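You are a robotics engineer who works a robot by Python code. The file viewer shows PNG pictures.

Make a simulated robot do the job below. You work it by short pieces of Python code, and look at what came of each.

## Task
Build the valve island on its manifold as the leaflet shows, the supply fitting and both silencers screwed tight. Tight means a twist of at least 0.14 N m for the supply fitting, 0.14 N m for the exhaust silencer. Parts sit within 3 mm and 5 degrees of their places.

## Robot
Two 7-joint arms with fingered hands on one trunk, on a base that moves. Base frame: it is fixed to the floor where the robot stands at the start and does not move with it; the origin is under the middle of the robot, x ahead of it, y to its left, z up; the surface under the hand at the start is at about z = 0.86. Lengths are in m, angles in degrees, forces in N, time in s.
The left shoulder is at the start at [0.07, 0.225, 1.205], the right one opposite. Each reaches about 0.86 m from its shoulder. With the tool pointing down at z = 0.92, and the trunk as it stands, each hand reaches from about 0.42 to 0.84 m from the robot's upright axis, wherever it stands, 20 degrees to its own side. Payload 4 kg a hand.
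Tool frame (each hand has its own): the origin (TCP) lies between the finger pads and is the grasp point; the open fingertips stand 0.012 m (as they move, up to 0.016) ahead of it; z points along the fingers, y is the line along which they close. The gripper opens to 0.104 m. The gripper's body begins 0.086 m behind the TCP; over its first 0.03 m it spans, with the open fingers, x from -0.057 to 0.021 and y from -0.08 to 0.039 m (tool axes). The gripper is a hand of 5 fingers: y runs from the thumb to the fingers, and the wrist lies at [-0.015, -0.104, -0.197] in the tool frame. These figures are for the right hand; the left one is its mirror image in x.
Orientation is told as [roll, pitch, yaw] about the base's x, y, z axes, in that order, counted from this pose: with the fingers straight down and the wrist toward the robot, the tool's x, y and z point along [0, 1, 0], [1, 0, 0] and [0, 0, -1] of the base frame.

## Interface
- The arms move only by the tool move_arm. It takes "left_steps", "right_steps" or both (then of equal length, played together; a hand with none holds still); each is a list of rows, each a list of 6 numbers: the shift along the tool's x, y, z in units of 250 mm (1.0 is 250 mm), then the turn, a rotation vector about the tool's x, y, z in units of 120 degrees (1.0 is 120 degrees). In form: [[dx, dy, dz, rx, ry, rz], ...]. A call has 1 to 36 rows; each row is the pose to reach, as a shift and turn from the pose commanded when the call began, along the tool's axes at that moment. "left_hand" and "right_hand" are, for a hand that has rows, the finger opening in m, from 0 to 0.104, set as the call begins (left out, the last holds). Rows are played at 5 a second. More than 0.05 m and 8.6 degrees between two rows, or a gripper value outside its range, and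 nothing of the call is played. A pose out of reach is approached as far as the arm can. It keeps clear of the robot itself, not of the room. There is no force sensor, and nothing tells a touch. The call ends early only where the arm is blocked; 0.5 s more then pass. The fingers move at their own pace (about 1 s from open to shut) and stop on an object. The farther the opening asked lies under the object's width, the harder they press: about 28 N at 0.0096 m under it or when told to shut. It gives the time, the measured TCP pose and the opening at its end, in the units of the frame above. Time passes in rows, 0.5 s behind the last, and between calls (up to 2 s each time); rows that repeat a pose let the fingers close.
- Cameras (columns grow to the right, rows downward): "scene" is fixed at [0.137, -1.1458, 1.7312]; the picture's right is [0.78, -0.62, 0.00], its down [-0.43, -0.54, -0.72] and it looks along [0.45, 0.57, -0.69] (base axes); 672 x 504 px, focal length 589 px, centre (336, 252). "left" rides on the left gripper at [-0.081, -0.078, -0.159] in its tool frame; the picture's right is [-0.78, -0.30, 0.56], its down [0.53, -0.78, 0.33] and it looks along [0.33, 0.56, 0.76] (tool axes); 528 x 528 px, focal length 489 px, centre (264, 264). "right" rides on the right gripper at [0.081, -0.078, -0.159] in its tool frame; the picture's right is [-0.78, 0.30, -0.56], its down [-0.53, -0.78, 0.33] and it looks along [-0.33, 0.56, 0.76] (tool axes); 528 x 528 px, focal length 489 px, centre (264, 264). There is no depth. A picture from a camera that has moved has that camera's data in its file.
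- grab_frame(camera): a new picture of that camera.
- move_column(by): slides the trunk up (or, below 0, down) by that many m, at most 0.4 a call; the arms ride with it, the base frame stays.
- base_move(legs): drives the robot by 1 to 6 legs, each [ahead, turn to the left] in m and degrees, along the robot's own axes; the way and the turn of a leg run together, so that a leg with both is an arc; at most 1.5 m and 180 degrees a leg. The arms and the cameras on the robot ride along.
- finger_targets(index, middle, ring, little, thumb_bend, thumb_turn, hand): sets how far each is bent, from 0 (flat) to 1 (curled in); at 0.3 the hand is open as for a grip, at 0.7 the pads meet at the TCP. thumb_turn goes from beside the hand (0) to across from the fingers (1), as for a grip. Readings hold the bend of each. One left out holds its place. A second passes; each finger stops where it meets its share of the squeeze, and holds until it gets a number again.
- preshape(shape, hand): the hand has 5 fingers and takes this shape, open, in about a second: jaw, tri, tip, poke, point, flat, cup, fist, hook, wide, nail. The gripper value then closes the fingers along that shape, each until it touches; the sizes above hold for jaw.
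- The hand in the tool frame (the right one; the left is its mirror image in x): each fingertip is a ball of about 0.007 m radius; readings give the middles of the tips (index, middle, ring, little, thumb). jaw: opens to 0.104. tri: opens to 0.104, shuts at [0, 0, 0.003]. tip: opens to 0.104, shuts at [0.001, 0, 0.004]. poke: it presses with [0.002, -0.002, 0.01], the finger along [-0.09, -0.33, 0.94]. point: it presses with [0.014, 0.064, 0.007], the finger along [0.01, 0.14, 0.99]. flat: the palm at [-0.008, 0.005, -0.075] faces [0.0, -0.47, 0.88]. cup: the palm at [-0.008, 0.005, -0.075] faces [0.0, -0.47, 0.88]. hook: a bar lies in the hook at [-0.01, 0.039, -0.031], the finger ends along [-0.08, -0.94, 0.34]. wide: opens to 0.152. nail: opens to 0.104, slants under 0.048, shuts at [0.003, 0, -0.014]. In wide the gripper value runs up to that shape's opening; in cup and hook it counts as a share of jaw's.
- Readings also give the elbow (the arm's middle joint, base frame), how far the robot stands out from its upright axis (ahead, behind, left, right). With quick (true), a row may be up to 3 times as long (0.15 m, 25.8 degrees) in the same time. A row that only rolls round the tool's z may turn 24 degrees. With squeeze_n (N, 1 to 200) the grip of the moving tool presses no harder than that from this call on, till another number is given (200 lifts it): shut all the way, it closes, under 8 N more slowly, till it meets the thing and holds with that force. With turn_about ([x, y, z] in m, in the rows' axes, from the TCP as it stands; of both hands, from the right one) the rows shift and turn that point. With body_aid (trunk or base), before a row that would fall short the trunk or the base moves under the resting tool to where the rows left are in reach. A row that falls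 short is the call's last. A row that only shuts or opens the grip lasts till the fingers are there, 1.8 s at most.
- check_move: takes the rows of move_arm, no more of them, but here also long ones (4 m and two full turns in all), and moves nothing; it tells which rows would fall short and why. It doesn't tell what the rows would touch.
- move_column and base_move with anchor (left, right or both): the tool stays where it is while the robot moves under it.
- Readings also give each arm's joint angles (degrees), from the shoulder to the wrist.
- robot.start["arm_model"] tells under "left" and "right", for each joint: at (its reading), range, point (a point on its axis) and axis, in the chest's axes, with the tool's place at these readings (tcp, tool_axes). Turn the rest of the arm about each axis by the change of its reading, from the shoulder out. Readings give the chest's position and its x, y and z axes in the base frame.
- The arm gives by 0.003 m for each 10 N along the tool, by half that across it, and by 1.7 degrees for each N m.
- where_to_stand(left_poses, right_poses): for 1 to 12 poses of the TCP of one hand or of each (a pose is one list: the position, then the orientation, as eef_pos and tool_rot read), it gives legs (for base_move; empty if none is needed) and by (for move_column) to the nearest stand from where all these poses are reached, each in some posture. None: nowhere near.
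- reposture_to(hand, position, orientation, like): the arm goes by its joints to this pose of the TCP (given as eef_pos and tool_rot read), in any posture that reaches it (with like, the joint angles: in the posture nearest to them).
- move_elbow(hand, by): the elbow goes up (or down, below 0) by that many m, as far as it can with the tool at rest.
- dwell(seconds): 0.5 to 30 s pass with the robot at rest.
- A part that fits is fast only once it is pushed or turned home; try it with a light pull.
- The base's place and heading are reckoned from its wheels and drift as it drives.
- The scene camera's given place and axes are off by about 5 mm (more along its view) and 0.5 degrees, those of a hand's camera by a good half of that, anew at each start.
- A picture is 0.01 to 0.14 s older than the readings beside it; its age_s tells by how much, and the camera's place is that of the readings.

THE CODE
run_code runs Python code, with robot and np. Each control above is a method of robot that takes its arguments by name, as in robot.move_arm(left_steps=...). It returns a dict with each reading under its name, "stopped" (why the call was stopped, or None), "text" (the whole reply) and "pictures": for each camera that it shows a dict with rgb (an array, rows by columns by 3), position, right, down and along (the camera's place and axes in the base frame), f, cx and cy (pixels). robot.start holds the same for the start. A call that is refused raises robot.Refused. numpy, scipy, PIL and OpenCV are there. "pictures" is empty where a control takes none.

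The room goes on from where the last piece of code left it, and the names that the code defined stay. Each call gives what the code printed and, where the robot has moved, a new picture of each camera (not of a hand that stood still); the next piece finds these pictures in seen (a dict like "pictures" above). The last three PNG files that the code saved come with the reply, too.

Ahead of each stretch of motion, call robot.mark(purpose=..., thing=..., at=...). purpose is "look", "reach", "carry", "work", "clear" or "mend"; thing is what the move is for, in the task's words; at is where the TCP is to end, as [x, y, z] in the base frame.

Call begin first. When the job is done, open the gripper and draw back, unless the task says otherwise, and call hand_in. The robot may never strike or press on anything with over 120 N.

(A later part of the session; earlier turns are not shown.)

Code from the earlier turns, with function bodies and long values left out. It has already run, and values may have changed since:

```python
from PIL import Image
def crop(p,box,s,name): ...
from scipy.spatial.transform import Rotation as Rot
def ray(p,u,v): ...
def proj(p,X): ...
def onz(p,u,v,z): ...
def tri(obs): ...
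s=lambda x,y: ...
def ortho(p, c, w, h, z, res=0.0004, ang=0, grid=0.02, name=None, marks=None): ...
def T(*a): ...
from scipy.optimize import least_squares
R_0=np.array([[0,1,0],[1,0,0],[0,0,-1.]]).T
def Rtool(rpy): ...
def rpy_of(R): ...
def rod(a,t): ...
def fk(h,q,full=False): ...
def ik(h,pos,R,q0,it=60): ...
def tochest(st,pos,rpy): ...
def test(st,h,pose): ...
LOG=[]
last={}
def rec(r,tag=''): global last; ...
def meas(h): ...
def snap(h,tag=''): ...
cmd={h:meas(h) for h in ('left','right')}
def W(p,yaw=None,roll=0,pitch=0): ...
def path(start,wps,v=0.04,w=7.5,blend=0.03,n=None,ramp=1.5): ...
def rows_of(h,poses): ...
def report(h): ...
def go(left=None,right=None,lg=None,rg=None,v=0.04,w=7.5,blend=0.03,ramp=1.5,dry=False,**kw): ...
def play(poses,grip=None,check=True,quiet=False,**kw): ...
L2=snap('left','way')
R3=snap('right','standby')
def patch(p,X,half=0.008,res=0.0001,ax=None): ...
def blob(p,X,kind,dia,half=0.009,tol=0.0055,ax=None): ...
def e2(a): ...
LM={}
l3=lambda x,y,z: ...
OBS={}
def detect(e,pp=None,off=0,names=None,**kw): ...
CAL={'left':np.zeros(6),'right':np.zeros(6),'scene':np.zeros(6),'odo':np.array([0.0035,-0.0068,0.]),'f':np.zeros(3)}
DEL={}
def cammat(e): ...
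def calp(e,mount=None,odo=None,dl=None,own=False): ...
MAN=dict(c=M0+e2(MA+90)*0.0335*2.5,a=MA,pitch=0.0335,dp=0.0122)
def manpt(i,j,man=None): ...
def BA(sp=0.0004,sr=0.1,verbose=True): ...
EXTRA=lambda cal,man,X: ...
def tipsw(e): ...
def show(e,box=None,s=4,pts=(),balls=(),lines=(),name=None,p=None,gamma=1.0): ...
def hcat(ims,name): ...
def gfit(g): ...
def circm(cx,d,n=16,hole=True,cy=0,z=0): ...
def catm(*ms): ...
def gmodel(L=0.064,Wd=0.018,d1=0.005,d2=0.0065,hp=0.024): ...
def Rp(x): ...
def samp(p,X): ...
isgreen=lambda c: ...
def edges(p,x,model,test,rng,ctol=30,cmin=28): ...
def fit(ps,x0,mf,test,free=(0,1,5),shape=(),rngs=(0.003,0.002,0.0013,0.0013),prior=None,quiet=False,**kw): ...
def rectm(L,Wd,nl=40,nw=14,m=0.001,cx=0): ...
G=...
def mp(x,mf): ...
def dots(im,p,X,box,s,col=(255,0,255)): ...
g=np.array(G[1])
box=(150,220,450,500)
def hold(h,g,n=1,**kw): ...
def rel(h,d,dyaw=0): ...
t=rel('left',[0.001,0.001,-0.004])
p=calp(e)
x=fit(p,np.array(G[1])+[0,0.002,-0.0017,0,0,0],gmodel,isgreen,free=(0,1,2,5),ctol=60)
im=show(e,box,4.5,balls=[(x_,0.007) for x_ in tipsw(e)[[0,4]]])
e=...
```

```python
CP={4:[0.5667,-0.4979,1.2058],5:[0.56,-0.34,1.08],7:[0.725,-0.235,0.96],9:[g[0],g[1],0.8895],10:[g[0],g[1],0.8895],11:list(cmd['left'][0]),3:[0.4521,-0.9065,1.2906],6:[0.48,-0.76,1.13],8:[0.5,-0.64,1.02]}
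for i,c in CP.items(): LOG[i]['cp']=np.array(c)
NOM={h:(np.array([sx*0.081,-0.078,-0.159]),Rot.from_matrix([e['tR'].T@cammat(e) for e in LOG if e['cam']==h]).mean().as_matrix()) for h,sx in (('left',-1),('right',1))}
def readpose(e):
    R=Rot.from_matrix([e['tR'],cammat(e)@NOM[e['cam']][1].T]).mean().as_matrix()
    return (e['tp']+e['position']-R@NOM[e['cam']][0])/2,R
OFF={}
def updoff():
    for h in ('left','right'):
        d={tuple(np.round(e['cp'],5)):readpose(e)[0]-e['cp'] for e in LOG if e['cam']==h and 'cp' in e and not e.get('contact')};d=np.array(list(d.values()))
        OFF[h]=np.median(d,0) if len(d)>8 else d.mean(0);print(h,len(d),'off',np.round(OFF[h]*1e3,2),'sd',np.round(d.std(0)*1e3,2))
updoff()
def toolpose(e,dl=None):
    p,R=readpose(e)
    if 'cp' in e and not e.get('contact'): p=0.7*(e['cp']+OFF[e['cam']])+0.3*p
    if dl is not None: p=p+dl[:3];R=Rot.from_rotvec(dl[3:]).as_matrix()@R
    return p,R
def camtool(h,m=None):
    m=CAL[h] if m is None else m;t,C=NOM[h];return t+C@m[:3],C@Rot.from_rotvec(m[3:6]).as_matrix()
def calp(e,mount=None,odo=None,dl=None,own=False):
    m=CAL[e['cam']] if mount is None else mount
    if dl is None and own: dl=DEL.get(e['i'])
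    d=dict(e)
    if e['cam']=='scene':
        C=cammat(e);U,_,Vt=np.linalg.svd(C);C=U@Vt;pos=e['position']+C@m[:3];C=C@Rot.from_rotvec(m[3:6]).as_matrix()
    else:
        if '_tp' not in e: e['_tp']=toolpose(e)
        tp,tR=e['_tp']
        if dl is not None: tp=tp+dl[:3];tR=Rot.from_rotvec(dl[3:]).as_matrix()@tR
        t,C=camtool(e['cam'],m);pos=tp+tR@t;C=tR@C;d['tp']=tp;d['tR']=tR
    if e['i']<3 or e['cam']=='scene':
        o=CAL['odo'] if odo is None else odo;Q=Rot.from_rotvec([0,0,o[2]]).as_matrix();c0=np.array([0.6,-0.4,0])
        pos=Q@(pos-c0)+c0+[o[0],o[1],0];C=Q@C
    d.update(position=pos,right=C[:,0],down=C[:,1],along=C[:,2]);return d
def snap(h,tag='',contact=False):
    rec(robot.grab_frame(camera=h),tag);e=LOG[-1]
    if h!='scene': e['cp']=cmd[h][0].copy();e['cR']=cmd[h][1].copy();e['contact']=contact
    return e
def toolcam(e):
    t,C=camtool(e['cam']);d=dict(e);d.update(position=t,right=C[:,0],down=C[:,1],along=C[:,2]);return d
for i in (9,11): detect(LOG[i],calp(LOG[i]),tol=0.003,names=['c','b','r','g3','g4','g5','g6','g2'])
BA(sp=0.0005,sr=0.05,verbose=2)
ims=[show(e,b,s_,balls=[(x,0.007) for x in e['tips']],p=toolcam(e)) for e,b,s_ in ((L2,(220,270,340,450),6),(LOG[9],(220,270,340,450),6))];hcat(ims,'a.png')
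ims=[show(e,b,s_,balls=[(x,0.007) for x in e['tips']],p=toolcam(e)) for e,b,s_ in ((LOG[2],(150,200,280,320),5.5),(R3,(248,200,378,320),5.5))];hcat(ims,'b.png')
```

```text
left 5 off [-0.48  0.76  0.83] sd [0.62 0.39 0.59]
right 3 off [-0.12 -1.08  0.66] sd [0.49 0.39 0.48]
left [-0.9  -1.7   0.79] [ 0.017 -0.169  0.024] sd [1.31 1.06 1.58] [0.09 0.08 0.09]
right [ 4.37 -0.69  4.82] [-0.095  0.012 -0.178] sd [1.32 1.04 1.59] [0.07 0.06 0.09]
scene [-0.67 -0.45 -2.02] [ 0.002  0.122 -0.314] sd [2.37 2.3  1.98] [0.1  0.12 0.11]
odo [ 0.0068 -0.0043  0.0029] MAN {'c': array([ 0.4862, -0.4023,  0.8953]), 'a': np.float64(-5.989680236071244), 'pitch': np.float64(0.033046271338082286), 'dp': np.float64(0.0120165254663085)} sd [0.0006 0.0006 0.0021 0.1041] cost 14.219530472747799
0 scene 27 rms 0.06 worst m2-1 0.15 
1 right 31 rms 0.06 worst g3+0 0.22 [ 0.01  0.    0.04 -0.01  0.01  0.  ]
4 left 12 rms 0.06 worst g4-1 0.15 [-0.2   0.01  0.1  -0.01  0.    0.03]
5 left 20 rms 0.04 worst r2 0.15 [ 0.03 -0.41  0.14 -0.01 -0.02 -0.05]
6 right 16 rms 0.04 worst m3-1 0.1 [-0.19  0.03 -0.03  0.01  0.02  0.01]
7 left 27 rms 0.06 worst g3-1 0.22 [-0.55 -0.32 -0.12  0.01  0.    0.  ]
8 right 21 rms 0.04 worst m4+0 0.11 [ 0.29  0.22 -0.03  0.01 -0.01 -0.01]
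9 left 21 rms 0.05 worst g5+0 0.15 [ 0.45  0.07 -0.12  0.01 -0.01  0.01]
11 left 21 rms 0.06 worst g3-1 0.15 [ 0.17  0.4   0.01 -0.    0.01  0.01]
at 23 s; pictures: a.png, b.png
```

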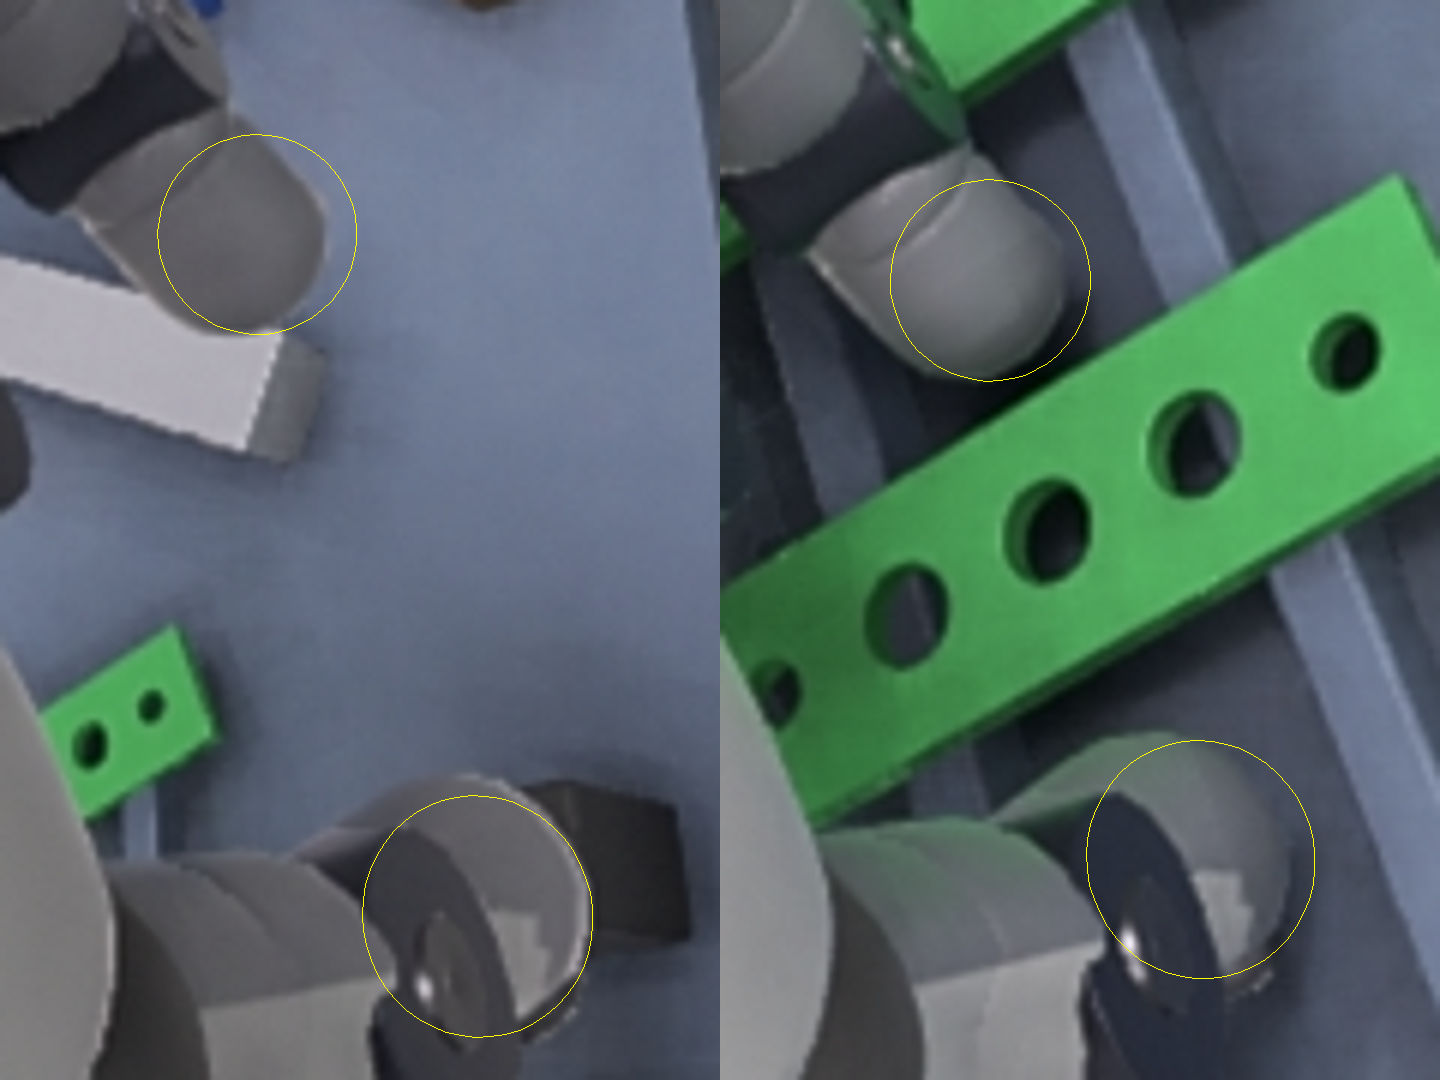

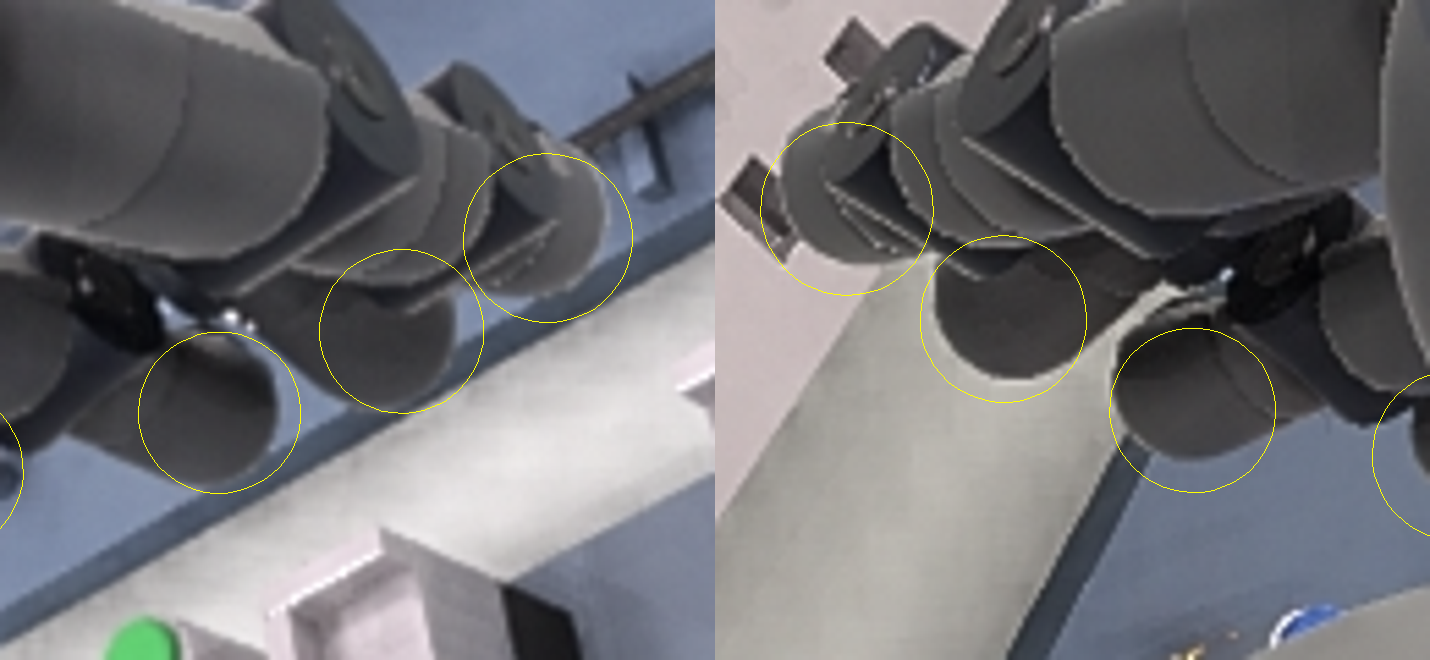

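```python
def man(i,x,y=0,z=0): return manpt(i,0)+e2(MAN['a'])*x+e2(MAN['a']+90)*y+[0,0,z]
def circ(c,d,n=24): t=np.linspace(0,2*np.pi,n)[:,None];return c+d/2*(np.cos(t)*[1,0,0]+np.sin(t)*[0,1,0])
ls=[]
for i in range(1,7):
    for s_ in (-1,1): ls+=[circ(man(i,s_*0.024),0.004),circ(man(i,s_*0.024,0,0.008),0.002)]
show(R3,(180,130,270,230),12,lines=ls,p=calp(R3,own=True),name='a.png')
def mortho(e,name,cx=0.012,cy=0,w=0.33,h=0.12,z=0,res=0.00022):
    return ortho(calp(e,own=True),man(3.5,cx,cy),w,h,MAN['c'][2]+z,res=res,ang=MAN['a'],grid=0.01,name=name)
a=mortho(R3,None,cx=0);b=mortho(L2,None,cx=0);c=mortho(LOG[1],None,cx=0,h=0.12)
a=mortho(R3,None,cx=0,h=0.15);b=mortho(L2,None,cx=0,h=0.15)
o=Image.new('RGB',(a.width,a.height*2));o.paste(a,(0,0));o.paste(b,(0,a.height));o.save('b.png')
```

```text
at 23 s; pictures: a.png, b.png
```

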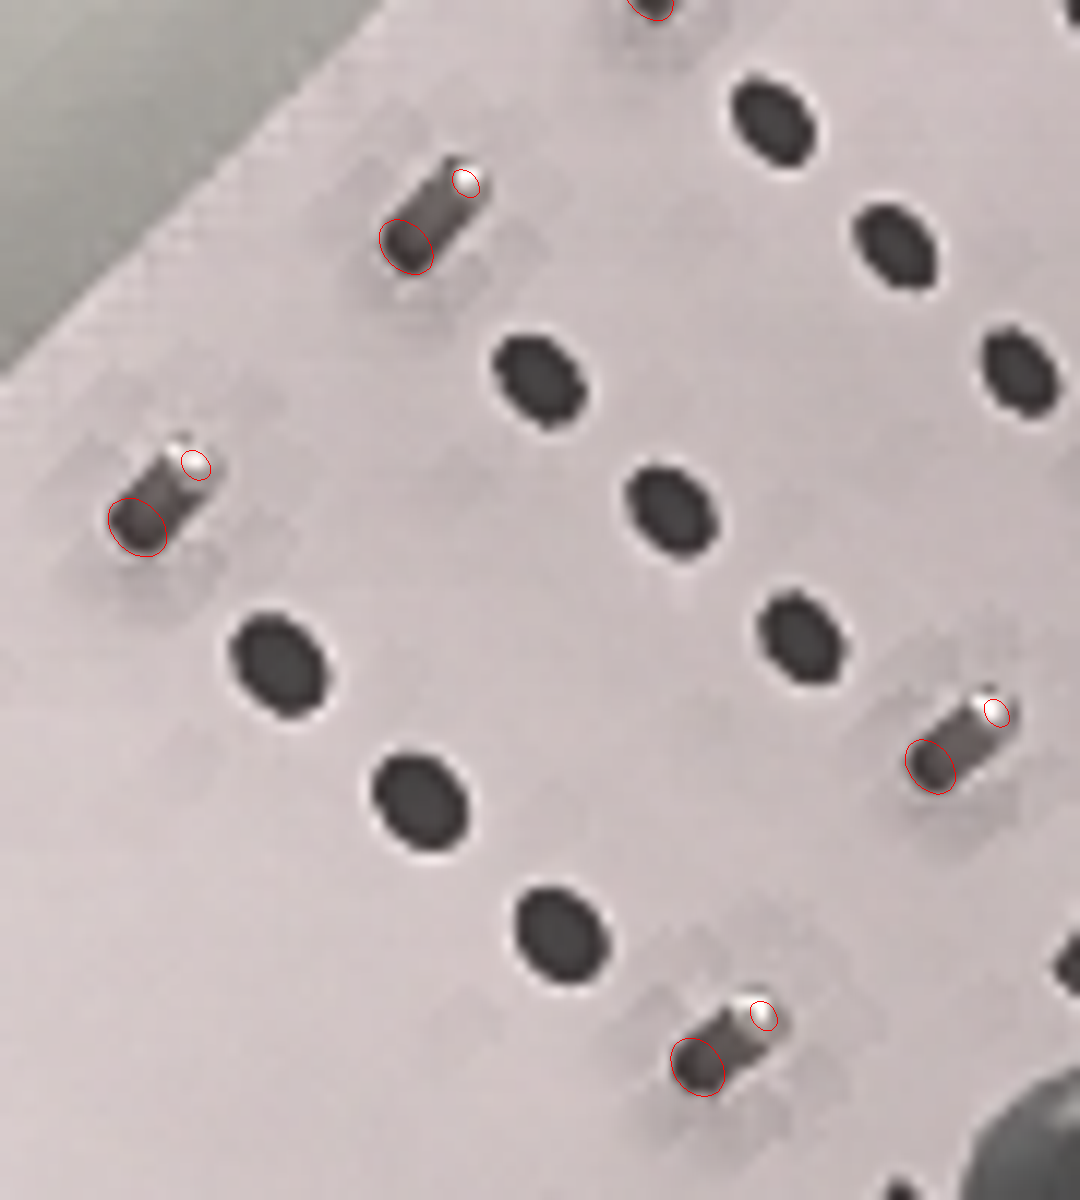

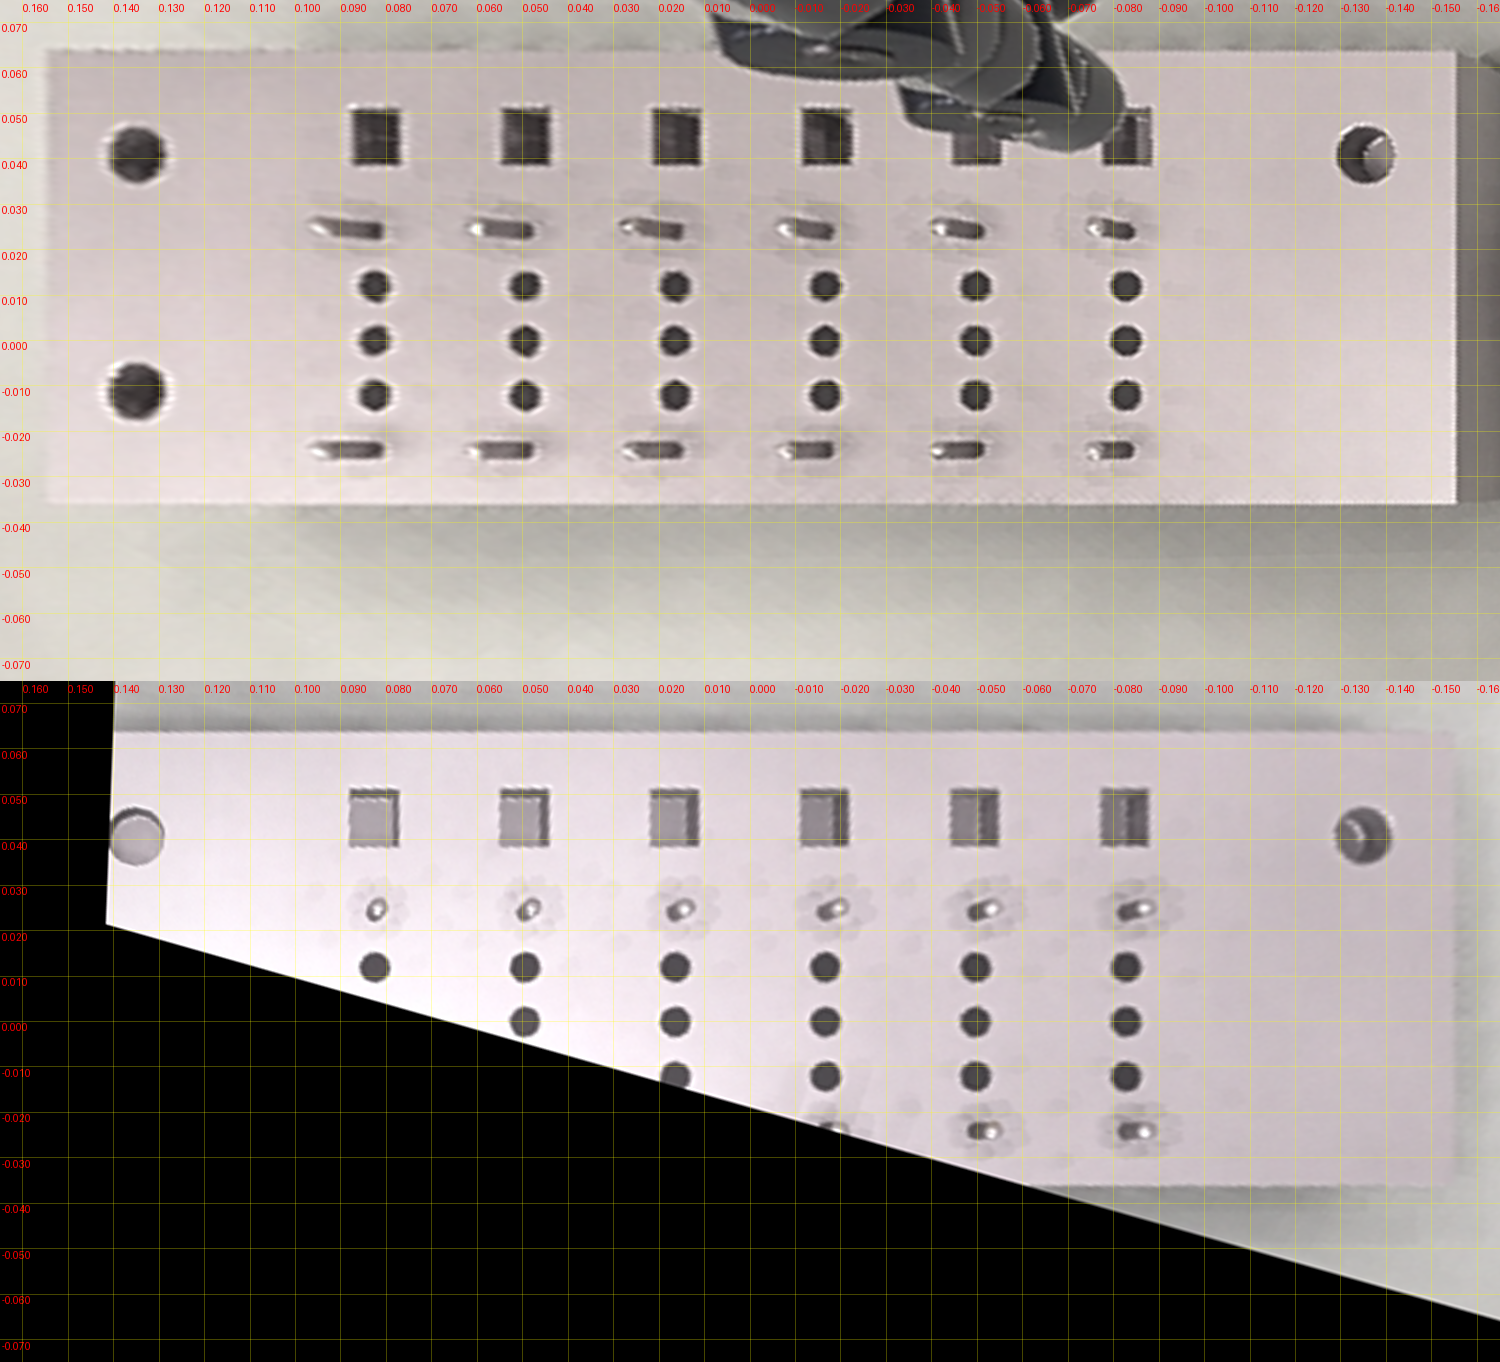

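```python
def tcp(h,p,yaw,roll=0,pitch=0): return W(np.array(p)-OFF[h],yaw,roll,pitch)
def pose_in_tool(e,x,p=None):
    p=p or calp(e);return np.r_[p['tR'].T@(x[:3]-p['tp'])],p['tR'].T@Rp(x)
def tool_for(h,inh,X,ang,level=True):
    """command that puts the held part (inh: pos,R in tool) at X with heading ang"""
    Rw=Rot.from_euler('z',ang,degrees=True).as_matrix()
    if level: R=Rw@inh[1].T
    else:
        a=R_0@inh[1][:,0];R=Rtool([0,0,ang-np.degrees(np.arctan2(a[1],a[0]))])
    return (np.array(X)-R@inh[0]-OFF[h],R)
e=LOG[11];p=calp(e,own=True);x=fit(p,x,gmodel,isgreen,free=(0,1,2,5),ctol=60);inh=pose_in_tool(e,x,p);print(inh)
t=tool_for('left',inh,man(1,0,0,0.019),MAN['a'],False);print(t[0],rpy_of(t[1]))
robot.mark(purpose='carry',thing='gasket',at=list(map(float,t[0]-[0,0,0.009])))
c0=cmd['left']
go(left=[(c0[0]+[0,0,0.06],c0[1]),(t[0]+[0,0,0.033],t[1]),t],blend=0.03,v=0.035)
e=snap('left','S1 hover');eR=snap('right','S1 hover')
crop(e,(0,0,528,528),2.4,'a.png');crop(eR,(230,0,430,170),6,'b.png')
```

```text
fit [ 745.71 -220.13  887.65] [ 0.    0.   -7.94] n 116 med 0.18 inl 0.73 
(array([-0.0006, -0.0019, -0.0011]), array([[ 0.9993,  0.038 , -0.0002],
       [ 0.038 , -0.9993,  0.0017],
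       [-0.0001, -0.0017, -1.    ]]))
[ 0.4958 -0.3228  0.9123] [  0.      0.    -93.811]
left t 26.3 pos [ 0.4962 -0.3214  0.9139] [-0.2, -0.3, -94.2] dev mm [0.4 1.4 1.6] deg [-0.29  0.22 -0.39] gap 0.013 q [  70.   60. -105.  121.   86.  -35.  -36.]
at 26 s; pictures: scene, left, a.png, b.png
```

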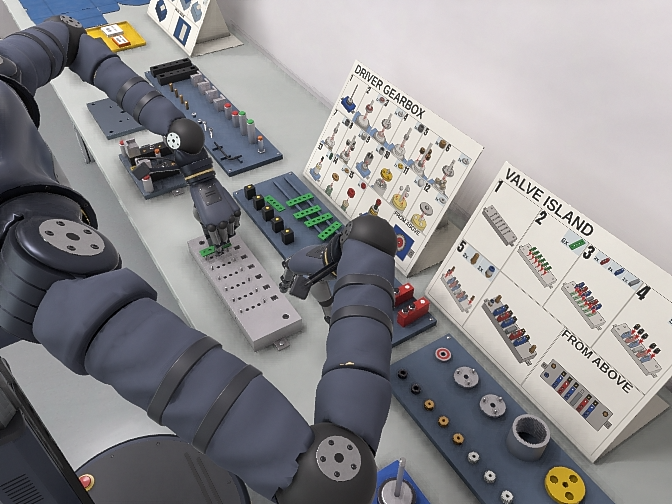

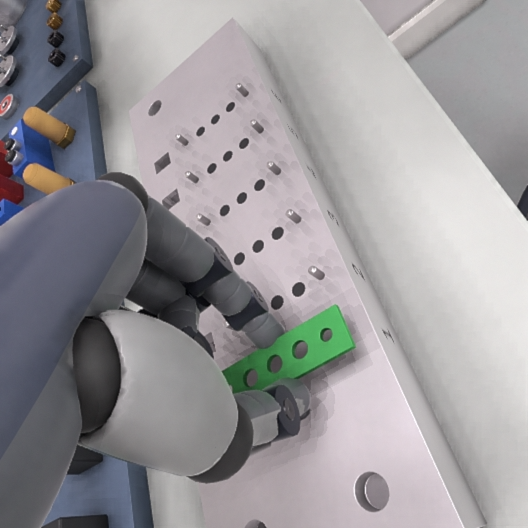

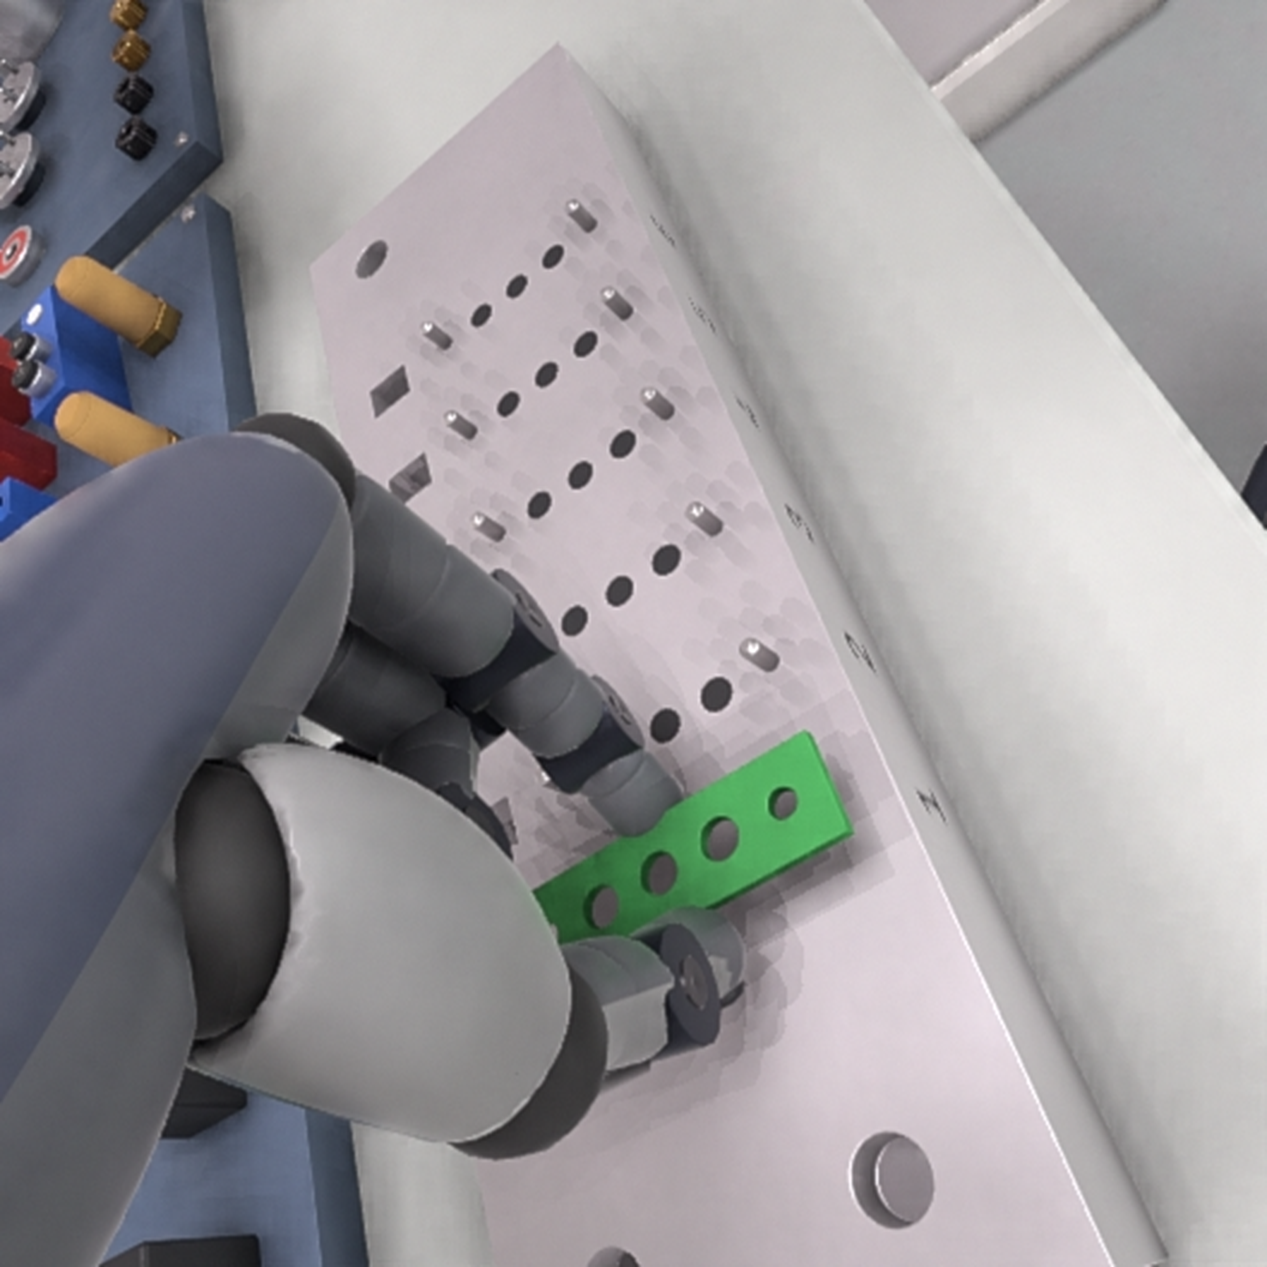

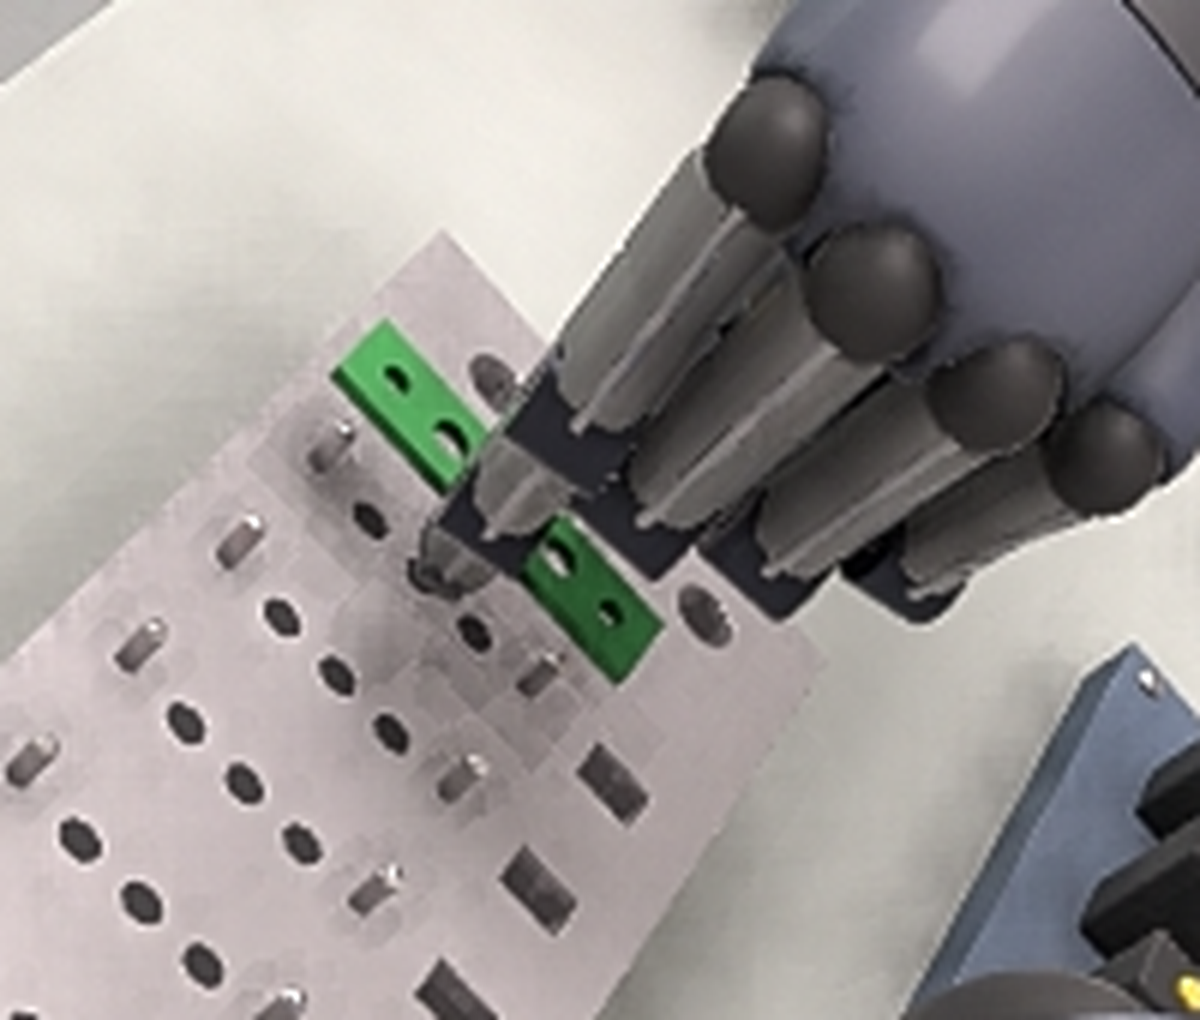

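```python
def locate(e,names=('m',),sp=0.0007,sr=0.06,quiet=False):
    DEL[e['i']]=np.zeros(6)
    for tol in (0.0035,0.0012):
        o=detect(e,calp(e,own=True),names=names,tol=tol);ns=list(o)
        if not ns: print('no landmarks');return calp(e)
        X=np.array([LM[n][0] for n in ns]);U=np.array([o[n] for n in ns]);sc=np.r_[[sp]*3,[np.radians(sr)]*3]
        def res(v):
            d=((proj(calp(e,dl=v*sc),X)-U)/0.12).ravel();return np.r_[d/np.sqrt(np.sqrt(1+(d/2)**2)),v]
        s_=least_squares(res,np.zeros(6));DEL[e['i']]=s_.x*sc
    d=np.abs(proj(calp(e,own=True),X)-U).max(1)
    OBS[e['i']]={n:o[n] for n,dd in zip(ns,d) if dd<0.6}
    if not quiet: print('loc',e['cam'],len(ns),'med %.2f max %.2f'%(np.median(d),d.max()),np.round(DEL[e['i']]*np.r_[[1e3]*3,[57.3]*3],2))
    return calp(e,own=True)
def edges(p,x,model,test,rng,ctol=300,cmin=0.17):
    R=Rp(x);X=model[0]@R.T+x[:3];N=model[1]@R.T;t=np.linspace(-rng,rng,41)
    c=samp(p,X[:,None]+t[None,:,None]*N[:,None]);ci=c[:,:3].mean(1);ok=test(ci)&(c.min((1,2))>-1)
    if ok.sum()<5: return [],[]
    top=np.median(ci[ok],0);ok&=np.linalg.norm(ci-top,axis=1)<ctol
    idx=[];E=[]
    for k in np.where(ok)[0]:
        cm=max(14,cmin*np.linalg.norm(ci[k]))
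        d=np.linalg.norm(c[k]-ci[k],axis=1);j0=np.argmax(d>cm)
        if d.max()<=cm: continue
        mpp=np.linalg.norm(X[k]-p['position'])/p['f'];j1=min(40,j0+int(np.ceil(1.5*mpp/(t[1]-t[0]))))
        h=d[:j1+1].max()/2;j=np.argmax(d>h)
        if j<2 or j0>37: continue
        tt=t[j-1]+(t[j]-t[j-1])*(h-d[j-1])/(d[j]-d[j-1]);idx.append(k);E.append(proj(p,X[k]+tt*N[k]))
    return np.array(idx),np.array(E)
isgreen=lambda c:(c[...,1]>1.45*np.maximum(c[...,0],c[...,2]))&(c[...,1]>50)
def gmodel(L=0.064,Wd=0.018,d1=0.0049,d2=0.0069,hp=0.024): return catm(rectm(L,Wd),*[circm(0.012*j,d2) for j in (-1,0,1)],circm(hp,d1),circm(-hp,d1))
def relman(x,i):
    d=x[:3]-manpt(i,0);return np.round(np.r_[d@e2(MAN['a'])*1e3,d@e2(MAN['a']+90)*1e3,d[2]*1e3,x[3],x[4],x[5]-MAN['a']],2)
def held(p,inh): return np.r_[p['tp']+p['tR']@inh[0],Rot.from_matrix(p['tR']@inh[1]).as_euler('xyz',degrees=True)]
pl=locate(e,('m','b3'));pr=locate(eR)
BA(sp=0.0005,sr=0.05);pl=calp(e,own=True);pr=calp(eR,own=True)
x0=held(pl,inh)
xa=fit(pl,x0,gmodel,isgreen,free=(0,1,2,5));print(relman(xa,1))
xa=fit(pl,x0,gmodel,isgreen,free=range(6));print(relman(xa,1))
x=fit([pl,pr],x0,gmodel,isgreen,free=range(6),rngs=(0.003,0.002,0.0016,0.0014));print(relman(x,1))
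bl=(210,290,370,420);br=(275,40,355,125)
hcat([dots(show(e,bl,5.5,p=pl),pl,mp(x,gmodel),bl,5.5),dots(show(eR,br,8,p=pr,balls=[(tipsw(pl)[0],0.007)]),pr,mp(x,gmodel),br,8)],'a.png')
```

```text
loc left 15 med 0.04 max 0.12 [-0.16  1.05  0.31 -0.    0.01  0.09]
loc right 17 med 0.04 max 0.10 [ 0.64  0.52  0.29  0.   -0.   -0.07]
left [-0.33 -1.99  0.6 ] [-0.028 -0.231 -0.068] sd [1.27 0.98 1.56] [0.08 0.07 0.07]
right [ 4.66 -0.16  4.7 ] [-0.063  0.007 -0.249] sd [1.27 0.96 1.57] [0.07 0.06 0.08]
scene [ 0.18 -0.15 -2.55] [ 0.007  0.083 -0.383] sd [2.3  2.27 1.89] [0.09 0.11 0.1 ]
odo [ 0.0068 -0.0043  0.0033] MAN {'c': array([ 0.486 , -0.4028,  0.8951]), 'a': np.float64(-5.886345918585558), 'pitch': np.float64(0.03306009259269987), 'dp': np.float64(0.012015461752719876)} sd [0.0005 0.0005 0.002  0.0876] cost 18.791423002410536
7 left 27 rms 0.06 worst g3-1 0.22 [-0.57 -0.4  -0.13  0.02  0.01 -0.01]
8 right 21 rms 0.04 worst m4+0 0.11 [-0.04 -0.02 -0.16  0.   -0.    0.01]
9 left 21 rms 0.05 worst g5+0 0.14 [ 0.42  0.02 -0.17  0.01 -0.01  0.01]
11 left 21 rms 0.05 worst g3-1 0.14 [ 0.13  0.35 -0.04 -0.    0.01  0.01]
12 left 15 rms 0.05 worst b3 0.12 [-0.01  0.4   0.07 -0.01 -0.    0.05]
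13 right 17 rms 0.04 worst m2+1 0.1 [ 0.33  0.23  0.14  0.   -0.   -0.04]
fit [ 494.89 -318.96  914.5 ] [-0.24  0.15 -5.07] n 132 med 0.28 inl 0.73 
[ 0.24  1.63 19.39 -0.24  0.15  0.82]
fit [ 493.67 -317.59  917.3 ] [ 3.38  0.56 -5.45] n 132 med 0.22 inl 0.77 
[-1.12  2.87 22.18  3.38  0.56  0.44]
fit [ 494.83 -318.86  914.73] [ 0.86 -0.04 -5.09] n 253 med 0.15 inl 0.87 
[ 0.16  1.73 19.62  0.86 -0.04  0.8 ]
at 26 s; pictures: a.png
```

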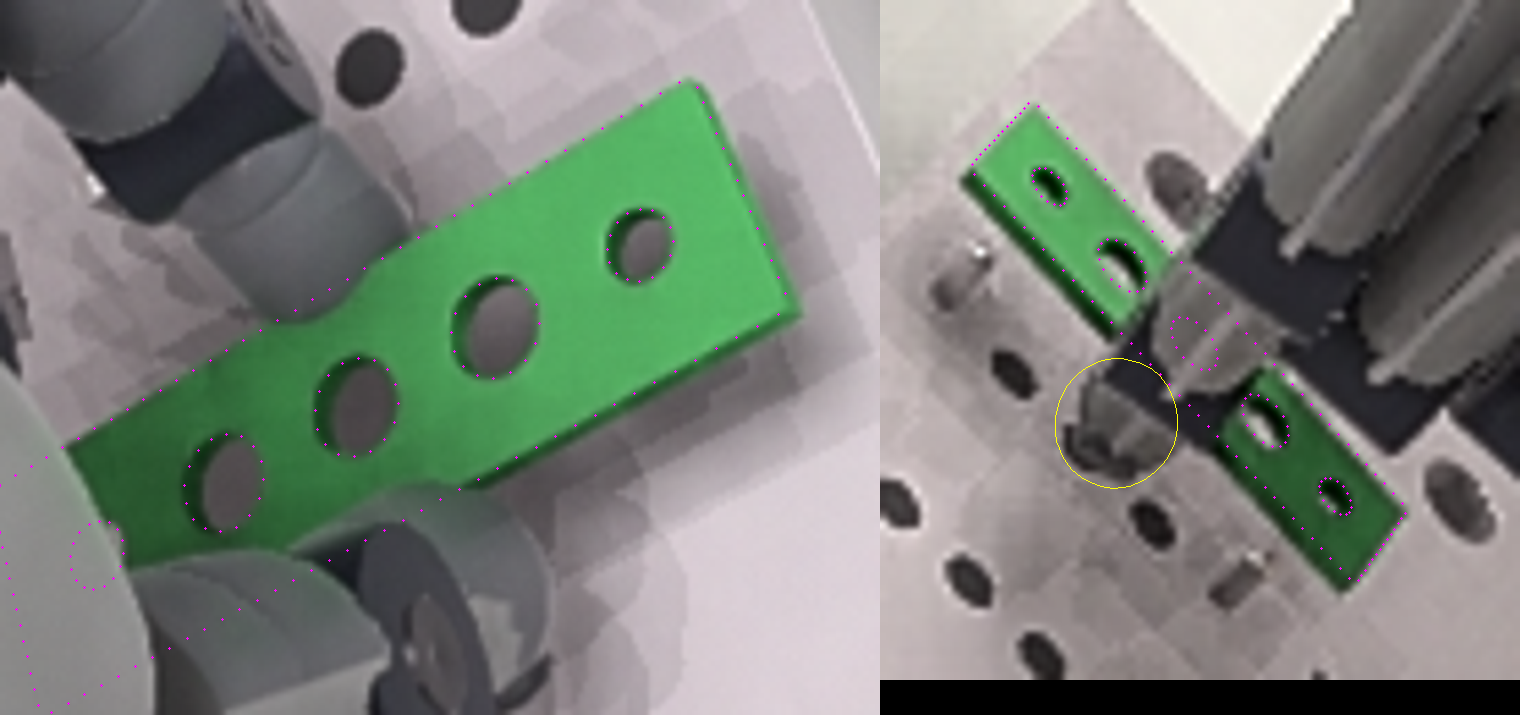

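```python
def corr(h,x,X,ang,level=False):
    """new command that moves the held part from measured pose x to position X, heading ang"""
    Q=Rot.from_euler('z',ang,degrees=True).as_matrix()@Rp(x).T if level else Rot.from_euler('z',ang-x[5],degrees=True).as_matrix()
    tp=cmd[h][0]+OFF[h]
    return (np.array(X)+Q@(tp-x[:3])-OFF[h],Q@cmd[h][1])
t1=corr('left',x,man(1,0,0,0.0145),MAN['a']);t2=corr('left',x,man(1,0,0,0.0096),MAN['a'])
play({'left':[t1,t1,t2]})
inh=pose_in_tool(e,x,pl)
def look2(i,inh,h='left',mf=gmodel,test=isgreen,name='a.png',contact=False,x0=None,free=range(6),**kw):
    global eL,eR,pl,pr
    eL=snap('left','S%d'%i,contact and h=='left');eR=snap('right','S%d'%i,contact and h=='right')
    pl=locate(eL,sp=0.0015 if contact else 0.0007);pr=locate(eR,sp=0.0015 if contact else 0.0007)
    if x0 is None: x0=held(pl if h=='left' else pr,inh)
    x=fit([pl,pr],x0,mf,test,free=free,rngs=(0.003,0.002,0.0016,0.0014),**kw);print('rel',relman(x,i))
    ims=[]
    for e_,p_ in ((eL,pl),(eR,pr)):
        u=proj(p_,x[:3]);hw=int(0.042*489/np.linalg.norm(p_['position']-x[:3]));b=(int(u[0])-hw,int(u[1])-hw,int(u[0])+hw,int(u[1])+hw);s_=360/hw
        ims.append(dots(show(e_,b,s_,p=p_),p_,mp(x,mf)[::2],b,s_))
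    hcat(ims,name);return x
x=look2(1,inh,contact=True);print(pose_in_tool(eL,x,pl)[0],inh[0],pl['tp']-cmd['left'][0])
```

```text
left t 27.3 pos [ 0.4964 -0.3231  0.9029] [-0.1, -0.3, -94.7] dev mm [1.  1.4 0.6] deg [-0.29  0.12 -0.09] gap 0.0131 q [  69.   59. -106.  120.   85.  -34.  -36.]
loc left 12 med 0.03 max 0.05 [-0.99 -0.47  0.53  0.   -0.   -0.01]
loc right 15 med 0.04 max 0.15 [ 0.27  0.31 -0.05  0.01  0.   -0.02]
fit [ 494.53 -320.85  905.93] [ 0.95 -0.13 -5.65] n 259 med 0.17 inl 0.85 
rel [ 0.06 -0.28 10.81  0.95 -0.13  0.24]
[-0.0009 -0.0026 -0.0017] [-0.0009 -0.0025 -0.0015] [-0.0002  0.001   0.002 ]
at 27 s; pictures: scene, left, a.png
```

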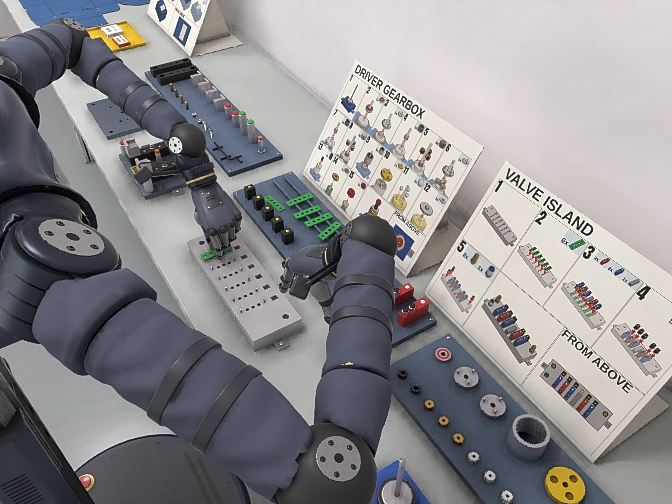

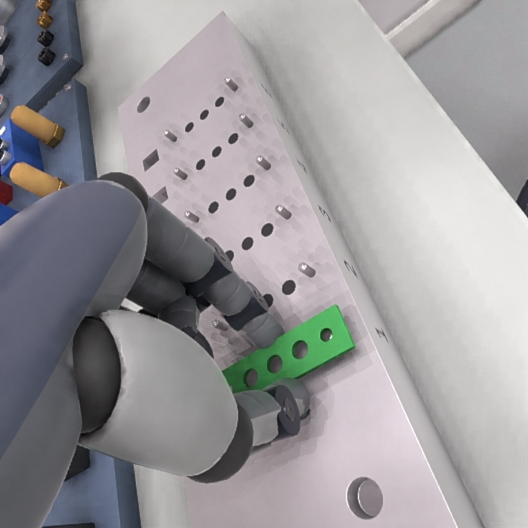

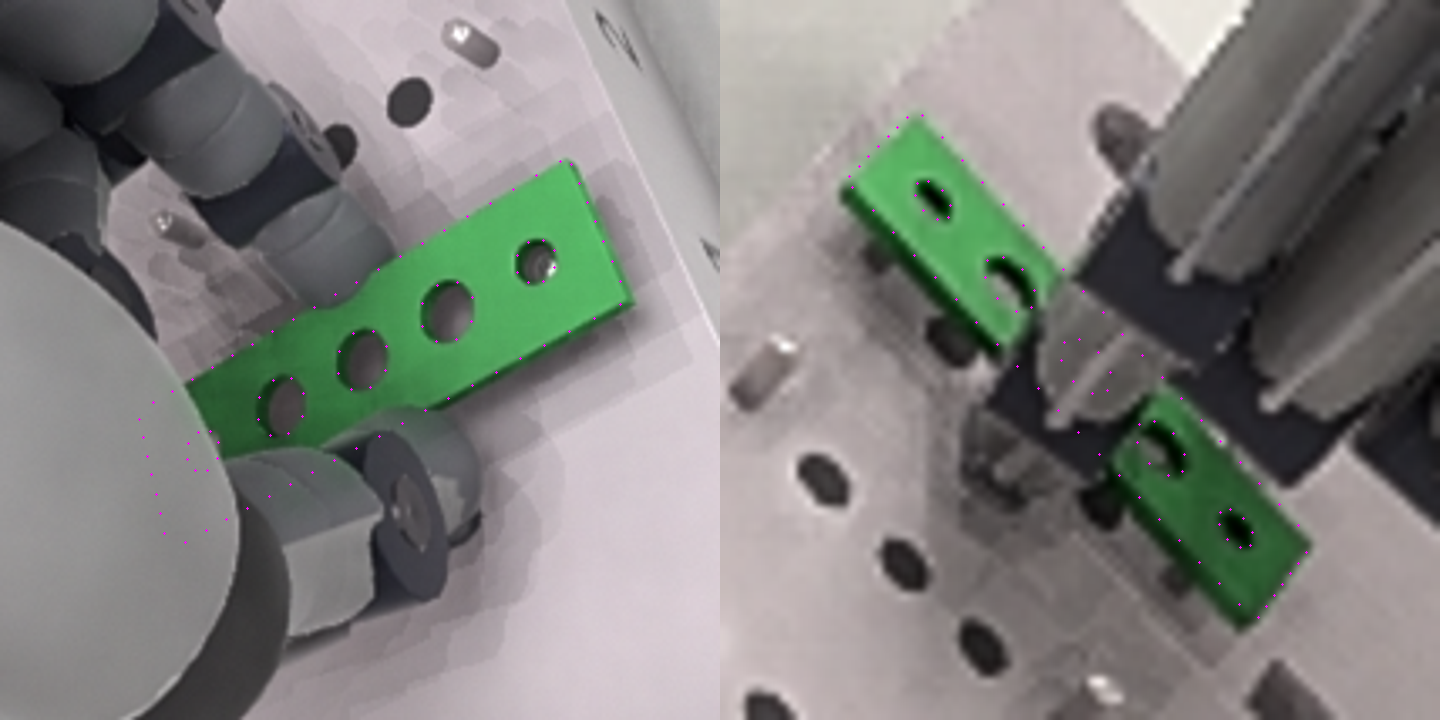

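```python
t=rel('left',[0,0.0004,0.0])
play({'left':[t,t]},{'left':0},squeeze_n=1.5)
print(last['left_fingertips'])
x=look2(1,inh,contact=True);print(pose_in_tool(eL,x,pl)[0],inh[0],pl['tp']-cmd['left'][0])
```

```text
left t 28.1 pos [ 0.4961 -0.323   0.903 ] [-0.1, -0.3, -94.7] dev mm [0.7 1.1 0.7] deg [-0.29  0.12 -0.09] gap 0.0143 q [  69.   59. -106.  120.   85.  -34.  -36.]
[[-0.0017, 0.0114, 0.004], [0.0094, -0.0029, -0.0557], [0.0257, -0.0052, -0.0623], [0.037, -0.0061, -0.0675], [-0.0001, -0.0171, 0.0029]]
loc left 12 med 0.03 max 0.08 [-1.07 -0.7   0.31 -0.02 -0.01  0.02]
loc right 14 med 0.04 max 0.15 [ 0.15  0.4   0.02  0.01 -0.   -0.02]
fit [ 494.59 -320.95  905.52] [ 0.62 -0.06 -5.83] n 258 med 0.14 inl 0.88 
rel [ 0.14 -0.37 10.41  0.62 -0.06  0.06]
[-0.0005 -0.0027 -0.0014] [-0.0009 -0.0025 -0.0015] [-0.0006  0.0004  0.0018]
at 28 s; pictures: scene, a.png
```

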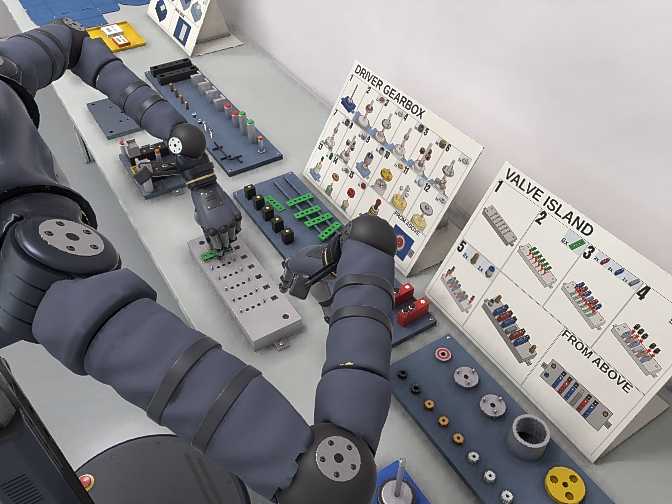

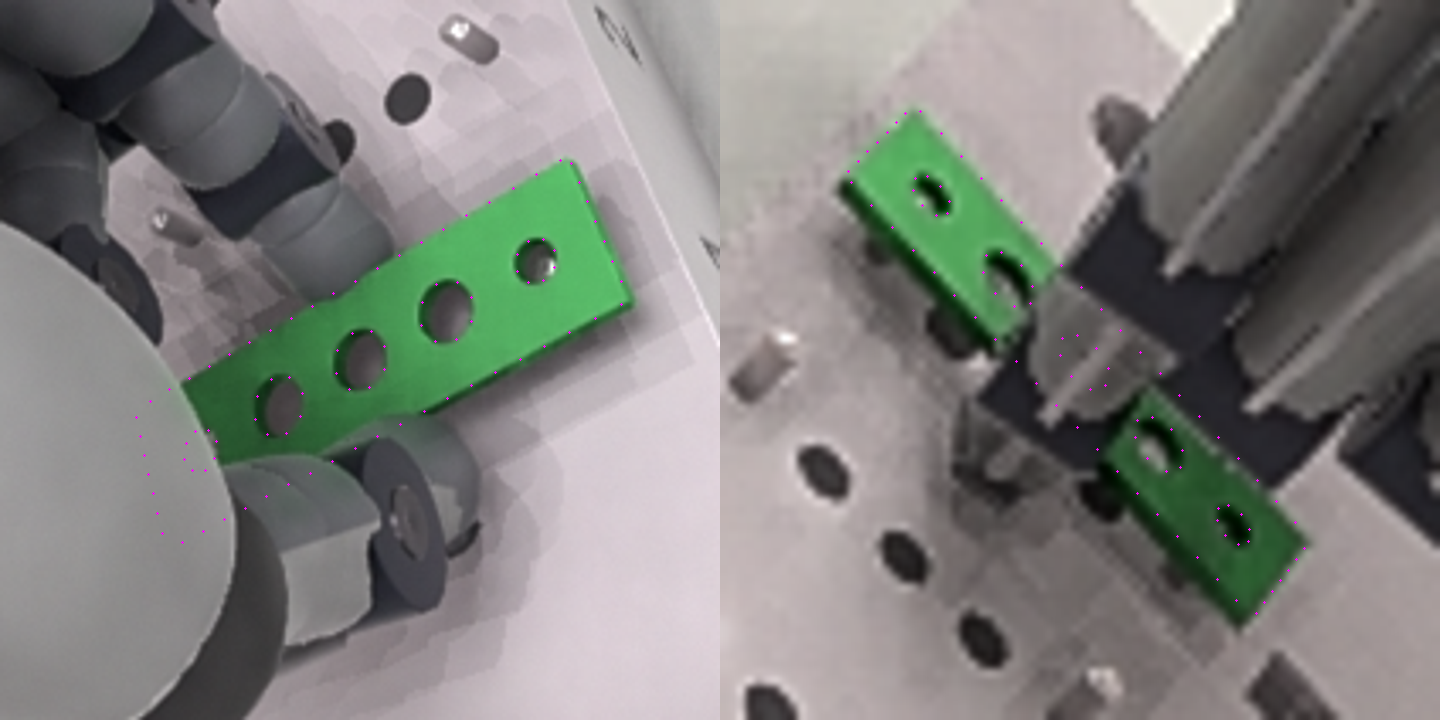

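```python
t=rel('left',[0,0.0008,-0.0003])
play({'left':[t]})
robot.mark(purpose='clear',thing='gasket',at=list(map(float,t[0])))
hold('left',0.024)
print(last['left_fingertips'])
x=look2(1,inh,contact=True,x0=np.r_[man(1,0,0,0.0025),0,0,MAN['a']]);print(pl['tp']-cmd['left'][0])
```

```text
left t 28.8 pos [ 0.495  -0.3231  0.9044] [-0.1, -0.5, -94.7] dev mm [-0.4  0.2  2.4] deg [-0.49  0.14 -0.09] gap 0.014 q [  69.   59. -106.  120.   86.  -34.  -37.]
left t 30.1 pos [ 0.4942 -0.3207  0.9044] [-0.1, -0.5, -94.7] dev mm [-1.2  2.6  2.4] deg [-0.49  0.14 -0.09] gap 0.0231 q [  69.   59. -106.  120.   86.  -34.  -37.]
[[-0.0001, 0.0173, 0.0045], [0.0089, -0.0045, -0.0515], [0.0242, -0.0055, -0.0588], [0.0362, -0.008, -0.0646], [-0.0001, -0.023, 0.003]]
loc left 12 med 0.03 max 0.06 [ 0.2  -1.28 -0.8   0.01 -0.    0.02]
loc right 14 med 0.04 max 0.11 [ 0.17  0.48 -0.26  0.    0.   -0.03]
fit [ 494.54 -320.55  897.95] [ 1.64 -0.05 -5.6 ] n 270 med 0.12 inl 0.93 
rel [ 0.05  0.02  2.83  1.64 -0.05  0.28]
[-0.0008  0.0013  0.0021]
at 30 s; pictures: scene, left, a.png
```

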